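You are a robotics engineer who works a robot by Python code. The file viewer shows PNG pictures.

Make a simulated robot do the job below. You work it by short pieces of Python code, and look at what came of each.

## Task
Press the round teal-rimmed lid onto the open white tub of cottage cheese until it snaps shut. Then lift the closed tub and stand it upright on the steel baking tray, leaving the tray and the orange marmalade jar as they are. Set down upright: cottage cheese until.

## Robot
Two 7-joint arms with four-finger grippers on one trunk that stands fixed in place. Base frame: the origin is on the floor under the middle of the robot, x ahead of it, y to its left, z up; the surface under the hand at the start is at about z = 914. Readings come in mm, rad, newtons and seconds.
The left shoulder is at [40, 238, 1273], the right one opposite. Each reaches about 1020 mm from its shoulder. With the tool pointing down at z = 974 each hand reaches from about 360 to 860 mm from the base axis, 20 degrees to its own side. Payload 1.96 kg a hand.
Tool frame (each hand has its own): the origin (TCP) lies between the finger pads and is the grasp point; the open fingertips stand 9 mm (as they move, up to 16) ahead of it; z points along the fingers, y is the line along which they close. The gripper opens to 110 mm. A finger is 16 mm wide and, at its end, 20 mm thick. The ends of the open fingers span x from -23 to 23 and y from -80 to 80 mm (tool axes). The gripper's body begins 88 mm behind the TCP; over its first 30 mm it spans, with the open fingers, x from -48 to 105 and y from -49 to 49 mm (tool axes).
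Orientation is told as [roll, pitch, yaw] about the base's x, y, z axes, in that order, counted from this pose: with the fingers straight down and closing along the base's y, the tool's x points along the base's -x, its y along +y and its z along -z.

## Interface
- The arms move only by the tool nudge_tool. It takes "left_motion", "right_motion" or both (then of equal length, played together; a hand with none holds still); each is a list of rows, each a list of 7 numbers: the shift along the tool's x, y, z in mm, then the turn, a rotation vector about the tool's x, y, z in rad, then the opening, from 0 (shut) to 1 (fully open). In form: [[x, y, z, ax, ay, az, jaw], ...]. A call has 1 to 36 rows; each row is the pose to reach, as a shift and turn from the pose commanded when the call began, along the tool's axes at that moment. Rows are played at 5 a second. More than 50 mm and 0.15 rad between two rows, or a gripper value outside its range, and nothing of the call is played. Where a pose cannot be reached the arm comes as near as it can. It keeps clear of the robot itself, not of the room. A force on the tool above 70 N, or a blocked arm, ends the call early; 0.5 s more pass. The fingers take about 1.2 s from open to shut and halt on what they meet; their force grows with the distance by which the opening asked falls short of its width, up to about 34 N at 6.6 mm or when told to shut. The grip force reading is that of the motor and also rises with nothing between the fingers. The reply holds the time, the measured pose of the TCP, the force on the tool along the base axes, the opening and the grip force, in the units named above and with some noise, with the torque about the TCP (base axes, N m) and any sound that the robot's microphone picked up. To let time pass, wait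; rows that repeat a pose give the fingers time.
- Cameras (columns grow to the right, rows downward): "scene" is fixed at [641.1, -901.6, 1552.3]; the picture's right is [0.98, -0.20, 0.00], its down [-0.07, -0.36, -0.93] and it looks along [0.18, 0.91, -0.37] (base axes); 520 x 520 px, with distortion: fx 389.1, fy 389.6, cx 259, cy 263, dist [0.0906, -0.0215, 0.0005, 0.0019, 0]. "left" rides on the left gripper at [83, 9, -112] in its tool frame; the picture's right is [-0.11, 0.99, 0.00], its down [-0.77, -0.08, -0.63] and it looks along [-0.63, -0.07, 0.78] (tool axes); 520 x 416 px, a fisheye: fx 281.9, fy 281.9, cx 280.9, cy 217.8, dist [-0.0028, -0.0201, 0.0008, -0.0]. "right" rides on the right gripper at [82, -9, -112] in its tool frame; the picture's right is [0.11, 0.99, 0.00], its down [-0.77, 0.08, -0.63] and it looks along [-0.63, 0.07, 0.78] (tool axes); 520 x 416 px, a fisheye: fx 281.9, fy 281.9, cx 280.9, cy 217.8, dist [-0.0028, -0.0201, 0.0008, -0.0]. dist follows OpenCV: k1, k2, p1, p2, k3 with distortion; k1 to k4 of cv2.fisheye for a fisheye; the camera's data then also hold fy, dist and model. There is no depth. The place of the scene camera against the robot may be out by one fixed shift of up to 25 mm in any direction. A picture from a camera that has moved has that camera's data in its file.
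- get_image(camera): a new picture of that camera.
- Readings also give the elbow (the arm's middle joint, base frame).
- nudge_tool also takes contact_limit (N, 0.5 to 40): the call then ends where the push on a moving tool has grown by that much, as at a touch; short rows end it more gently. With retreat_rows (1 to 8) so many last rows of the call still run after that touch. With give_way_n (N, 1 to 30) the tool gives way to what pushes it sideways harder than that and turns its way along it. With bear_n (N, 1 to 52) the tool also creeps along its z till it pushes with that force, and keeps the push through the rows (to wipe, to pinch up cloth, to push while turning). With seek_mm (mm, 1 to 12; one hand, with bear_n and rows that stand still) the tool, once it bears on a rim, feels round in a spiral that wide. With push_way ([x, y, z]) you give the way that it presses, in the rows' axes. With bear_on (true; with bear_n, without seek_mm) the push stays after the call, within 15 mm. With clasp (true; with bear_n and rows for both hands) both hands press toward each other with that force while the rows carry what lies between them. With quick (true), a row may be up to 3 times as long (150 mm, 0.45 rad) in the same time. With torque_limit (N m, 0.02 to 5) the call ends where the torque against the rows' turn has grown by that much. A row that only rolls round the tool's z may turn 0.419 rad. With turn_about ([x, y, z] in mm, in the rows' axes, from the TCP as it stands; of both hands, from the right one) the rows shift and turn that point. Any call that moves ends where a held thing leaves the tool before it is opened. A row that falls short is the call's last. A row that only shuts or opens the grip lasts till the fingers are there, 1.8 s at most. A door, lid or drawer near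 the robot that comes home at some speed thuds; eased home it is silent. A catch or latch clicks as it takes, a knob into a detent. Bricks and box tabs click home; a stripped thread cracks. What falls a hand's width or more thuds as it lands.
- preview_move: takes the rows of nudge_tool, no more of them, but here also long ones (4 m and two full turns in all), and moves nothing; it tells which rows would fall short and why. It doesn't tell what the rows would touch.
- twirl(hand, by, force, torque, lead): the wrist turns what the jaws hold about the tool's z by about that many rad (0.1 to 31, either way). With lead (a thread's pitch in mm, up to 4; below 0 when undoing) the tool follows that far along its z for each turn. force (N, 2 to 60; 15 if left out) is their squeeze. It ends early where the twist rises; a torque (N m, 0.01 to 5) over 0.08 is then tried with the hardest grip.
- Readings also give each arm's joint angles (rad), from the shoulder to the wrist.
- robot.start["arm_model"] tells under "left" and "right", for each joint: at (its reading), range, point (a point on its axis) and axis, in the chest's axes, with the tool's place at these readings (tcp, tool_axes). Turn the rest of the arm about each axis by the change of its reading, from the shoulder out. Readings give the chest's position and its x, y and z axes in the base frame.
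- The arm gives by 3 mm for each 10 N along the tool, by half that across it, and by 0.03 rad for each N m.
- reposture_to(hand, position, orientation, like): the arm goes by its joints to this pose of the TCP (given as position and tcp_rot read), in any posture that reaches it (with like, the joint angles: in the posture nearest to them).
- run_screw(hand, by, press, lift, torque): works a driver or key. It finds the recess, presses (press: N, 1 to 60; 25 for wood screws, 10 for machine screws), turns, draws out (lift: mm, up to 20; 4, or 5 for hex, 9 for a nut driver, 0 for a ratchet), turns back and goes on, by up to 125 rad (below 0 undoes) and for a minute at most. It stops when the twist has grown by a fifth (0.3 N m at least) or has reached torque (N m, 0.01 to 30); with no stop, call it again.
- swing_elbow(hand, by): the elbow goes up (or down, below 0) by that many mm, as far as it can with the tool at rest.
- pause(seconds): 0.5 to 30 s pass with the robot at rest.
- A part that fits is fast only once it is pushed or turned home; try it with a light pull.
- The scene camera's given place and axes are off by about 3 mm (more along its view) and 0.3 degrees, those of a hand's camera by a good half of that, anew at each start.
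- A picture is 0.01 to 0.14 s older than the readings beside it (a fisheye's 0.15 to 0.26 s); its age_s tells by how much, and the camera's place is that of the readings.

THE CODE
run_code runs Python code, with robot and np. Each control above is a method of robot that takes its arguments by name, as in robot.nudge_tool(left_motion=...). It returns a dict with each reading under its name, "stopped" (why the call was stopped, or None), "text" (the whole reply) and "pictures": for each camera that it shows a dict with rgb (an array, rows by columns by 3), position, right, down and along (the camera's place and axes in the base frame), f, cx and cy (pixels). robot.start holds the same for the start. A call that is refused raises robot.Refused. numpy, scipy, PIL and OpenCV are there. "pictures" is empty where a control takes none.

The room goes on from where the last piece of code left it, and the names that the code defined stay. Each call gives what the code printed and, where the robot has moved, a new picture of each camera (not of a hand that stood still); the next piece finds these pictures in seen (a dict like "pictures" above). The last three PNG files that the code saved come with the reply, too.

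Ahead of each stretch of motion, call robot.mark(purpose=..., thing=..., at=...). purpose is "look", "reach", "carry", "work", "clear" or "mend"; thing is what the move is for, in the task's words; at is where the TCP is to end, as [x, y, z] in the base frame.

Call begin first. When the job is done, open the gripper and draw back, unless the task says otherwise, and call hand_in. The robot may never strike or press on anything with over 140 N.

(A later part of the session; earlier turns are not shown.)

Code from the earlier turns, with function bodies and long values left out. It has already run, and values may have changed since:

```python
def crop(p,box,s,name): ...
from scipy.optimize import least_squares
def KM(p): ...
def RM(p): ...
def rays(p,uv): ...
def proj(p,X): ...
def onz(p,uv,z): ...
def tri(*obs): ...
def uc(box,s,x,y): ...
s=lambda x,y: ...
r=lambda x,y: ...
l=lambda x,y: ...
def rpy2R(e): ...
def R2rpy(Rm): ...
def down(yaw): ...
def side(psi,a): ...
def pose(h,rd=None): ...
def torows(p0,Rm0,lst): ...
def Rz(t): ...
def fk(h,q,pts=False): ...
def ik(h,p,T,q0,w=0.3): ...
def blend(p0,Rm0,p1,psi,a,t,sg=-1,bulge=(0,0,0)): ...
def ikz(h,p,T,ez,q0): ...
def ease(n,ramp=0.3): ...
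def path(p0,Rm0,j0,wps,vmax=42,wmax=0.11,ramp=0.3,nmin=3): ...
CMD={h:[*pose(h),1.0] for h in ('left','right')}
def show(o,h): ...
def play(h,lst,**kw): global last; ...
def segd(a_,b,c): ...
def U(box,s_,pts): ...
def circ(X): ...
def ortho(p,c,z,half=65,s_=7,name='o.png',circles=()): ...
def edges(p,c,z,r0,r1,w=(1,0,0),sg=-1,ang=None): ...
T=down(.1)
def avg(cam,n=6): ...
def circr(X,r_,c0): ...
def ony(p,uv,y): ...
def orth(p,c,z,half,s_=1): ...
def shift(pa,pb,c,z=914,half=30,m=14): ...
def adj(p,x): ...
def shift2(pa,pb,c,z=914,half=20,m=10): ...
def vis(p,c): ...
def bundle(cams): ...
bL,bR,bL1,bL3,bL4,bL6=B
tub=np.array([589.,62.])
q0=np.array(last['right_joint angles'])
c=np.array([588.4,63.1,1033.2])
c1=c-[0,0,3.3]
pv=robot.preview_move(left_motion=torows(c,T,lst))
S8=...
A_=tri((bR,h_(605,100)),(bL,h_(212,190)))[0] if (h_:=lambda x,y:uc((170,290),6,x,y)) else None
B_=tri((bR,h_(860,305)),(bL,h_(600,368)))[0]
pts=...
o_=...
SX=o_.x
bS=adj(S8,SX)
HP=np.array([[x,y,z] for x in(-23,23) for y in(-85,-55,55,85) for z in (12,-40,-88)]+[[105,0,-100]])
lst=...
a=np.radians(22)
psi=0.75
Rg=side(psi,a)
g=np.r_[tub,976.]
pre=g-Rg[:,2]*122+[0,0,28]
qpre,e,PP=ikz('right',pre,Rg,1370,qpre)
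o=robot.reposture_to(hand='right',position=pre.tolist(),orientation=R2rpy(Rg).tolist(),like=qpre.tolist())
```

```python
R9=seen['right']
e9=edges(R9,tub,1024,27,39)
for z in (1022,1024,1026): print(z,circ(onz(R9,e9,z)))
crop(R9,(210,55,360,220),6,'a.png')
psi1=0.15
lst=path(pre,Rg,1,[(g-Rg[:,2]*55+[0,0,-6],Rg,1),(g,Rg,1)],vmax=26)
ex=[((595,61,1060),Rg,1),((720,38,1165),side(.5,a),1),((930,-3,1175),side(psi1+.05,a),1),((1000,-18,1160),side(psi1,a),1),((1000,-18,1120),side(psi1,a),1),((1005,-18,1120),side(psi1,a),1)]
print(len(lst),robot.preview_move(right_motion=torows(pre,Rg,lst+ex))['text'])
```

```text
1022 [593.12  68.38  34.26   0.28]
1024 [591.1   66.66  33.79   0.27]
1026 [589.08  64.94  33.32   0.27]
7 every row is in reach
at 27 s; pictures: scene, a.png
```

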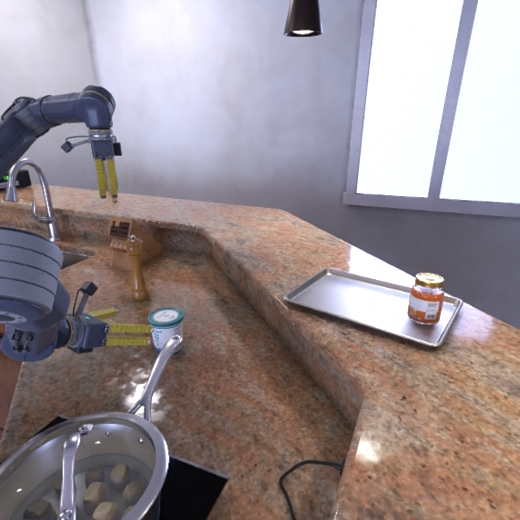

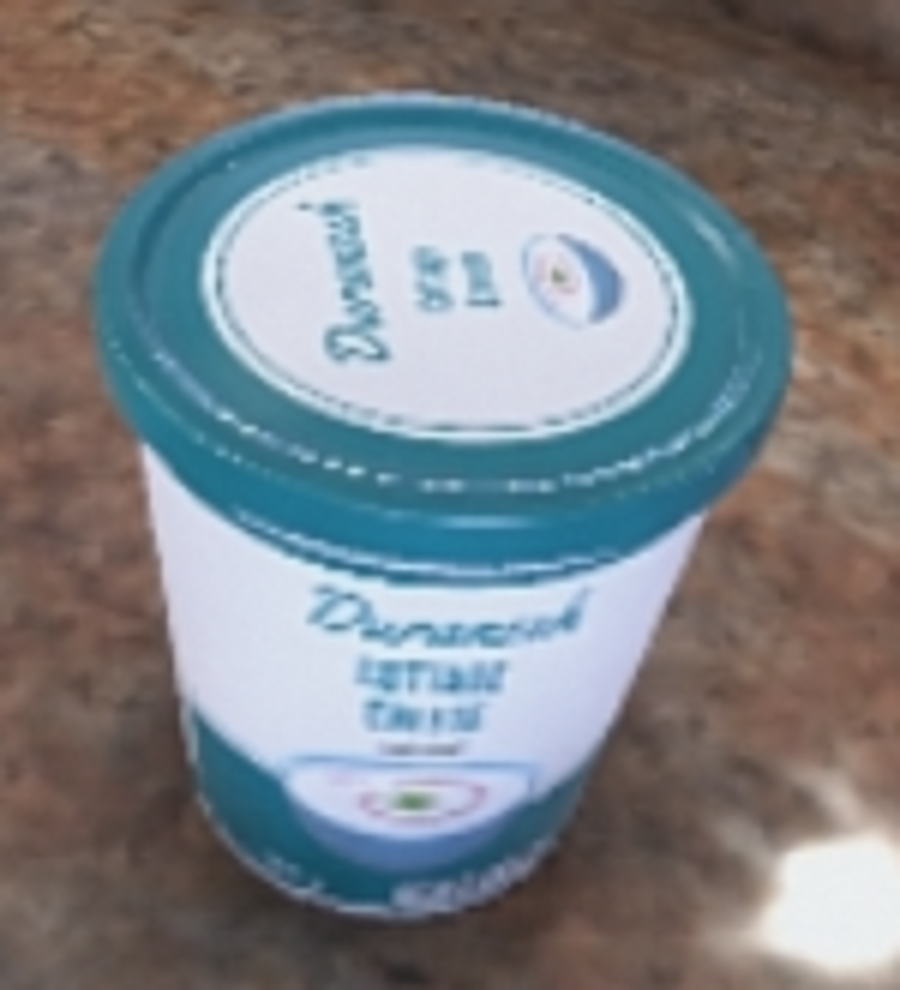

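```python
fw=np.array([np.cos(psi),np.sin(psi),0])
g=np.array([589.7,63.3,976.])+5*fw
robot.mark(purpose='reach',thing='closed tub of cottage cheese',at=g.tolist())
lst=path(pre,Rg,1,[(g-Rg[:,2]*58+[0,0,-3],Rg,1),(g,Rg,1)],vmax=24)+[(g,Rg,0.715)]
o=play('right',lst)
```

```text
t 30.4 stopped None
  position [594.0, 67.2, 975.0]
  tcp_rot [-0.001, 1.19, -2.388]
  ft_force [1.1, 1.2, -0.1]
  moment [-0.09, -0.08, 0.0]
  finger_gap 84.5
  finger_force 25.0
  joint angles [1.56, 0.353, -2.194, 2.025, 0.044, -1.065, -0.869]
  elbow [463.8, -364.3, 1249.4]
["right joints allow a turn about the tool's z of: [5.236, -2.618]"]
at 30 s; pictures: scene, right
```

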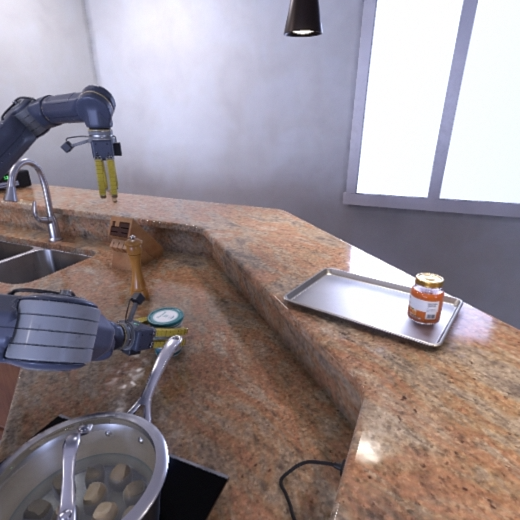

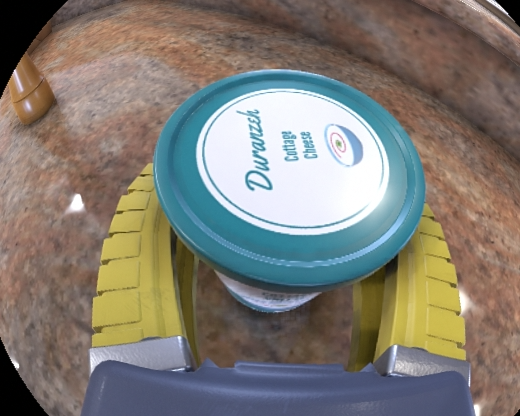

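```python
R10=seen['right']; J=0.715
Rp=side(psi1,a)
lst=path(g,Rg,J,[((598,66,1060),Rg,J),((700,45,1168),side(.55,a),J),((900,3,1182),side(psi1+.1,a),J),((1002,-18,1162),Rp,J)],vmax=34,wmax=0.08,ramp=0.25)
pv=robot.preview_move(right_motion=torows(g,Rg,lst+[((1002,-18,1118),Rp,J)])); print(len(lst),pv['text'],pv.keys())
if 'short' not in pv['text']:
    robot.mark(purpose='carry',thing='closed tub of cottage cheese',at=[1002,-18,1126])
    o=play('right',lst)
```

```text
23 every row is in reach dict_keys(['stopped', 'text', 'every row is in reach', 'pictures'])
t 35.5 stopped None
  position [1001.1, -20.4, 1161.2]
  tcp_rot [0.008, 1.19, -2.981]
  ft_force [-0.2, -0.3, -4.1]
  moment [0.01, -0.05, -0.02]
  finger_gap 84.5
  finger_force 24.9
  joint angles [1.651, -0.038, -2.066, 0.538, 1.164, -0.466, -1.927]
  elbow [479.8, -194.7, 1290.6]
["right joints allow a turn about the tool's z of: [6.109, -1.047]"]
at 35 s; pictures: scene, right
```

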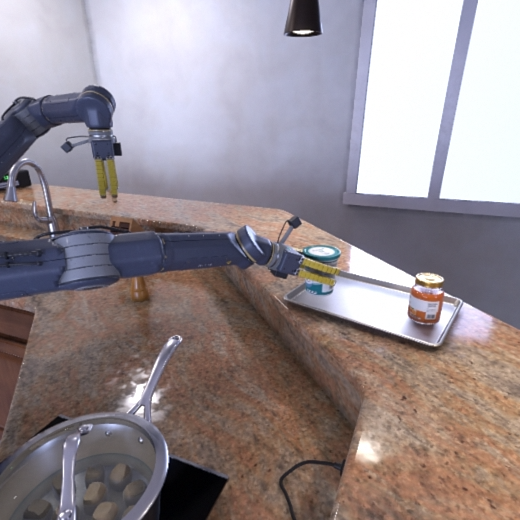

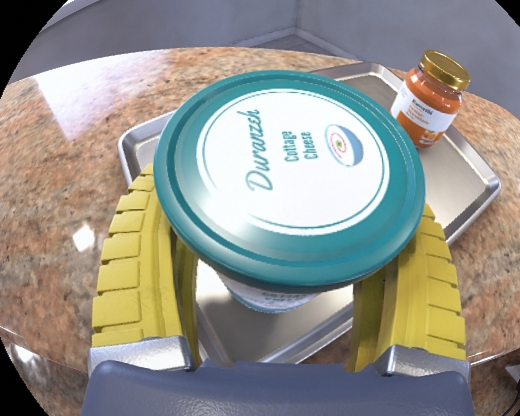

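```python
R11=seen['right']; p,T_=pose('right'); c=p[:2]-5*np.array([np.cos(psi1),np.sin(psi1)])
ok=True
for e_ in ([(197,303),(228,360)],[(262,360),(352,305)]):
    X=onz(R11,e_,1062)[:,:2]; d=X[1]-X[0]; d/=np.linalg.norm(d); m=abs(d[0]*(c-X[0])[1]-d[1]*(c-X[0])[0])-37; print(X,'margin',m); ok&=m>8
if ok:
    robot.mark(purpose='carry',thing='closed tub of cottage cheese',at=[1002,-18,1124])
    zs=[1157,1152,1147,1142,1138,1135]+list(np.arange(1133,1108,-2.))
    o=play('right',[((1002,-18,z),Rp,J) for z in zs],contact_limit=5.5)
```

```text
[[960.83  30.55]
 [923.79  -3.42]] margin 24.978418108078827
[[929.71 -27.93]
 [985.89 -90.69]] margin 17.035119109049347
t 37.9 stopped stopped in row 10 (right hand): the force on the tool changed by as much as was asked; the commanded pose now lies on the row's line, as far along as the tool got
  position [1002.3, -17.5, 1132.7]
  tcp_rot [0.006, 1.187, -2.987]
  ft_force [0.5, -0.6, -3.3]
  moment [0.0, -0.1, -0.02]
  finger_gap 84.5
  finger_force 25.2
  joint angles [1.606, -0.052, -2.066, 0.501, 1.122, -0.438, -1.913]
  elbow [480.2, -188.1, 1270.0]
["right joints allow a turn about the tool's z of: [6.283, -1.222]", "stopped in row 10 (right hand): the force on the tool changed by as much as was asked; the commanded pose now lies on the row's line, as far along as the tool got"]
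at 38 s; pictures: scene, right
```

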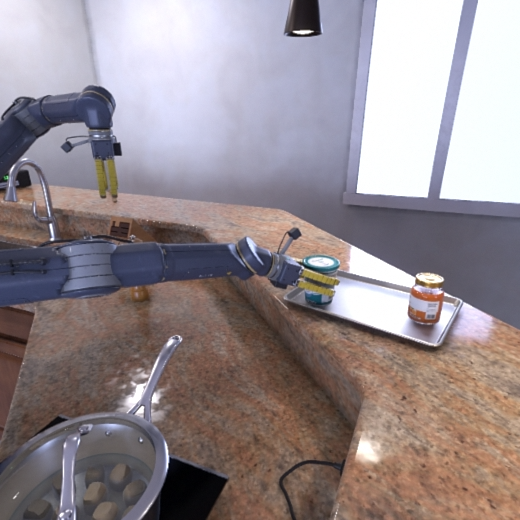

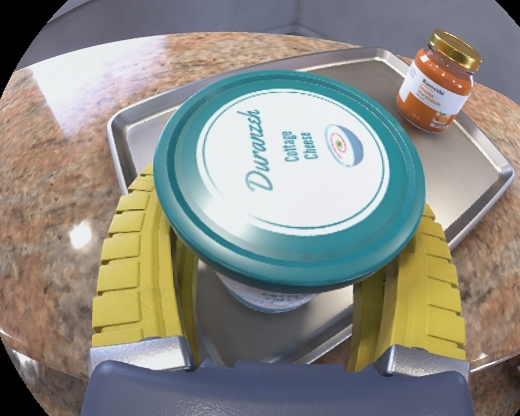

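```python
c=CMD['right'][0]-[0,0,2]
o=play('right',[(c,Rp,J)])
if o['right_ft_force'][2]>-2.2:
    end=c-Rp[:,2]*190+[0,0,25]
    robot.mark(purpose='clear',thing='closed tub of cottage cheese',at=end.tolist())
    o=play('right',[(c,Rp,1.0)]+path(c,Rp,1,[(c-Rp[:,2]*70,Rp,1),(end,Rp,1)],vmax=30))
    S12,_=avg('scene',4); crop(S12,(270,240,480,360),5,'a.png')
```

```text
t 38.5 stopped None
  position [1001.8, -17.4, 1132.6]
  tcp_rot [0.008, 1.188, -2.987]
  ft_force [-1.5, 0.3, 0.0]
  moment [-0.04, -0.07, 0.02]
  finger_gap 84.5
  finger_force 24.0
  joint angles [1.604, -0.052, -2.066, 0.504, 1.11, -0.438, -1.901]
  elbow [480.2, -188.1, 1270.0]
["right joints allow a turn about the tool's z of: [6.109, -1.222]"]
t 42.4 stopped None
  position [827.8, -44.0, 1227.4]
  tcp_rot [0.006, 1.188, -2.985]
  ft_force [0.8, -0.1, 0.3]
  moment [0.03, 0.02, 0.01]
  finger_gap 110.2
  finger_force 0.0
  joint angles [1.906, 0.353, -1.986, 1.588, 0.878, -1.073, -1.206]
  elbow [446.6, -363.0, 1397.6]
["right joints allow a turn about the tool's z of: [5.76, -2.269]"]
at 42 s; pictures: scene, right, a.png
```

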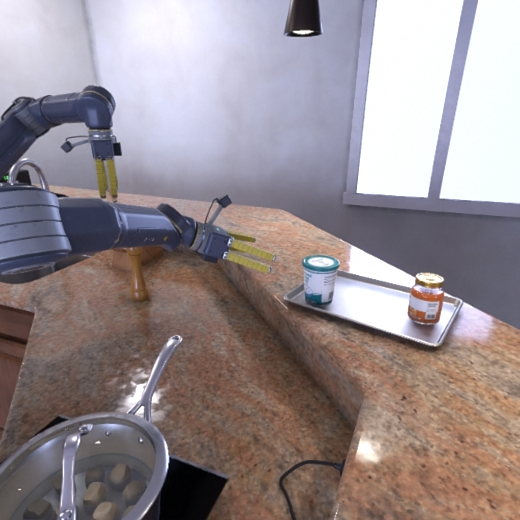

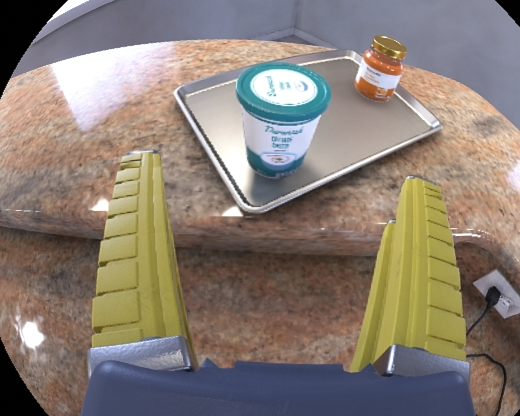

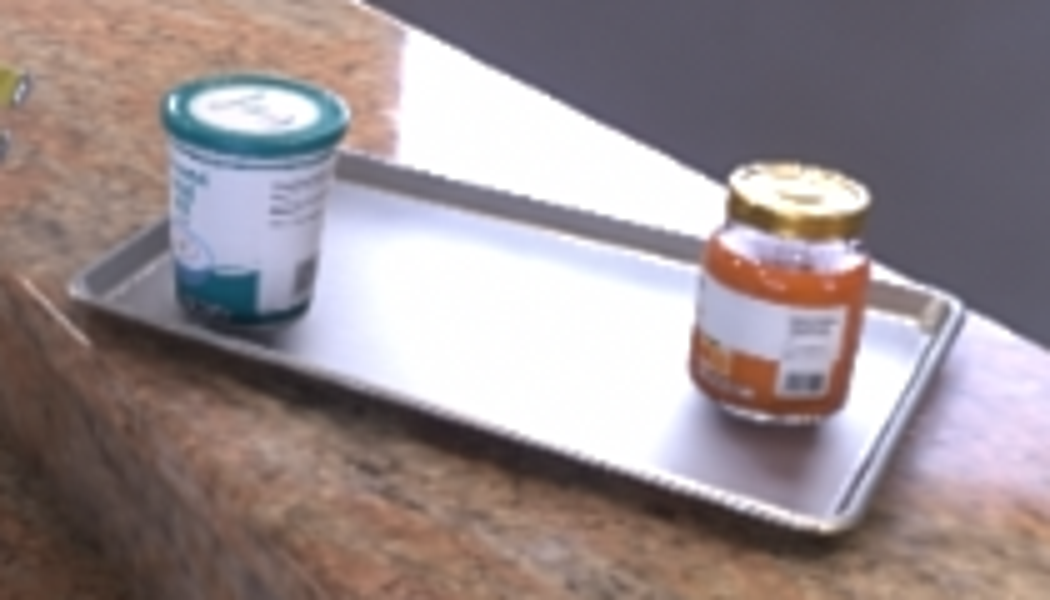

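Request:
hand_in()

```text
Handed in.
```

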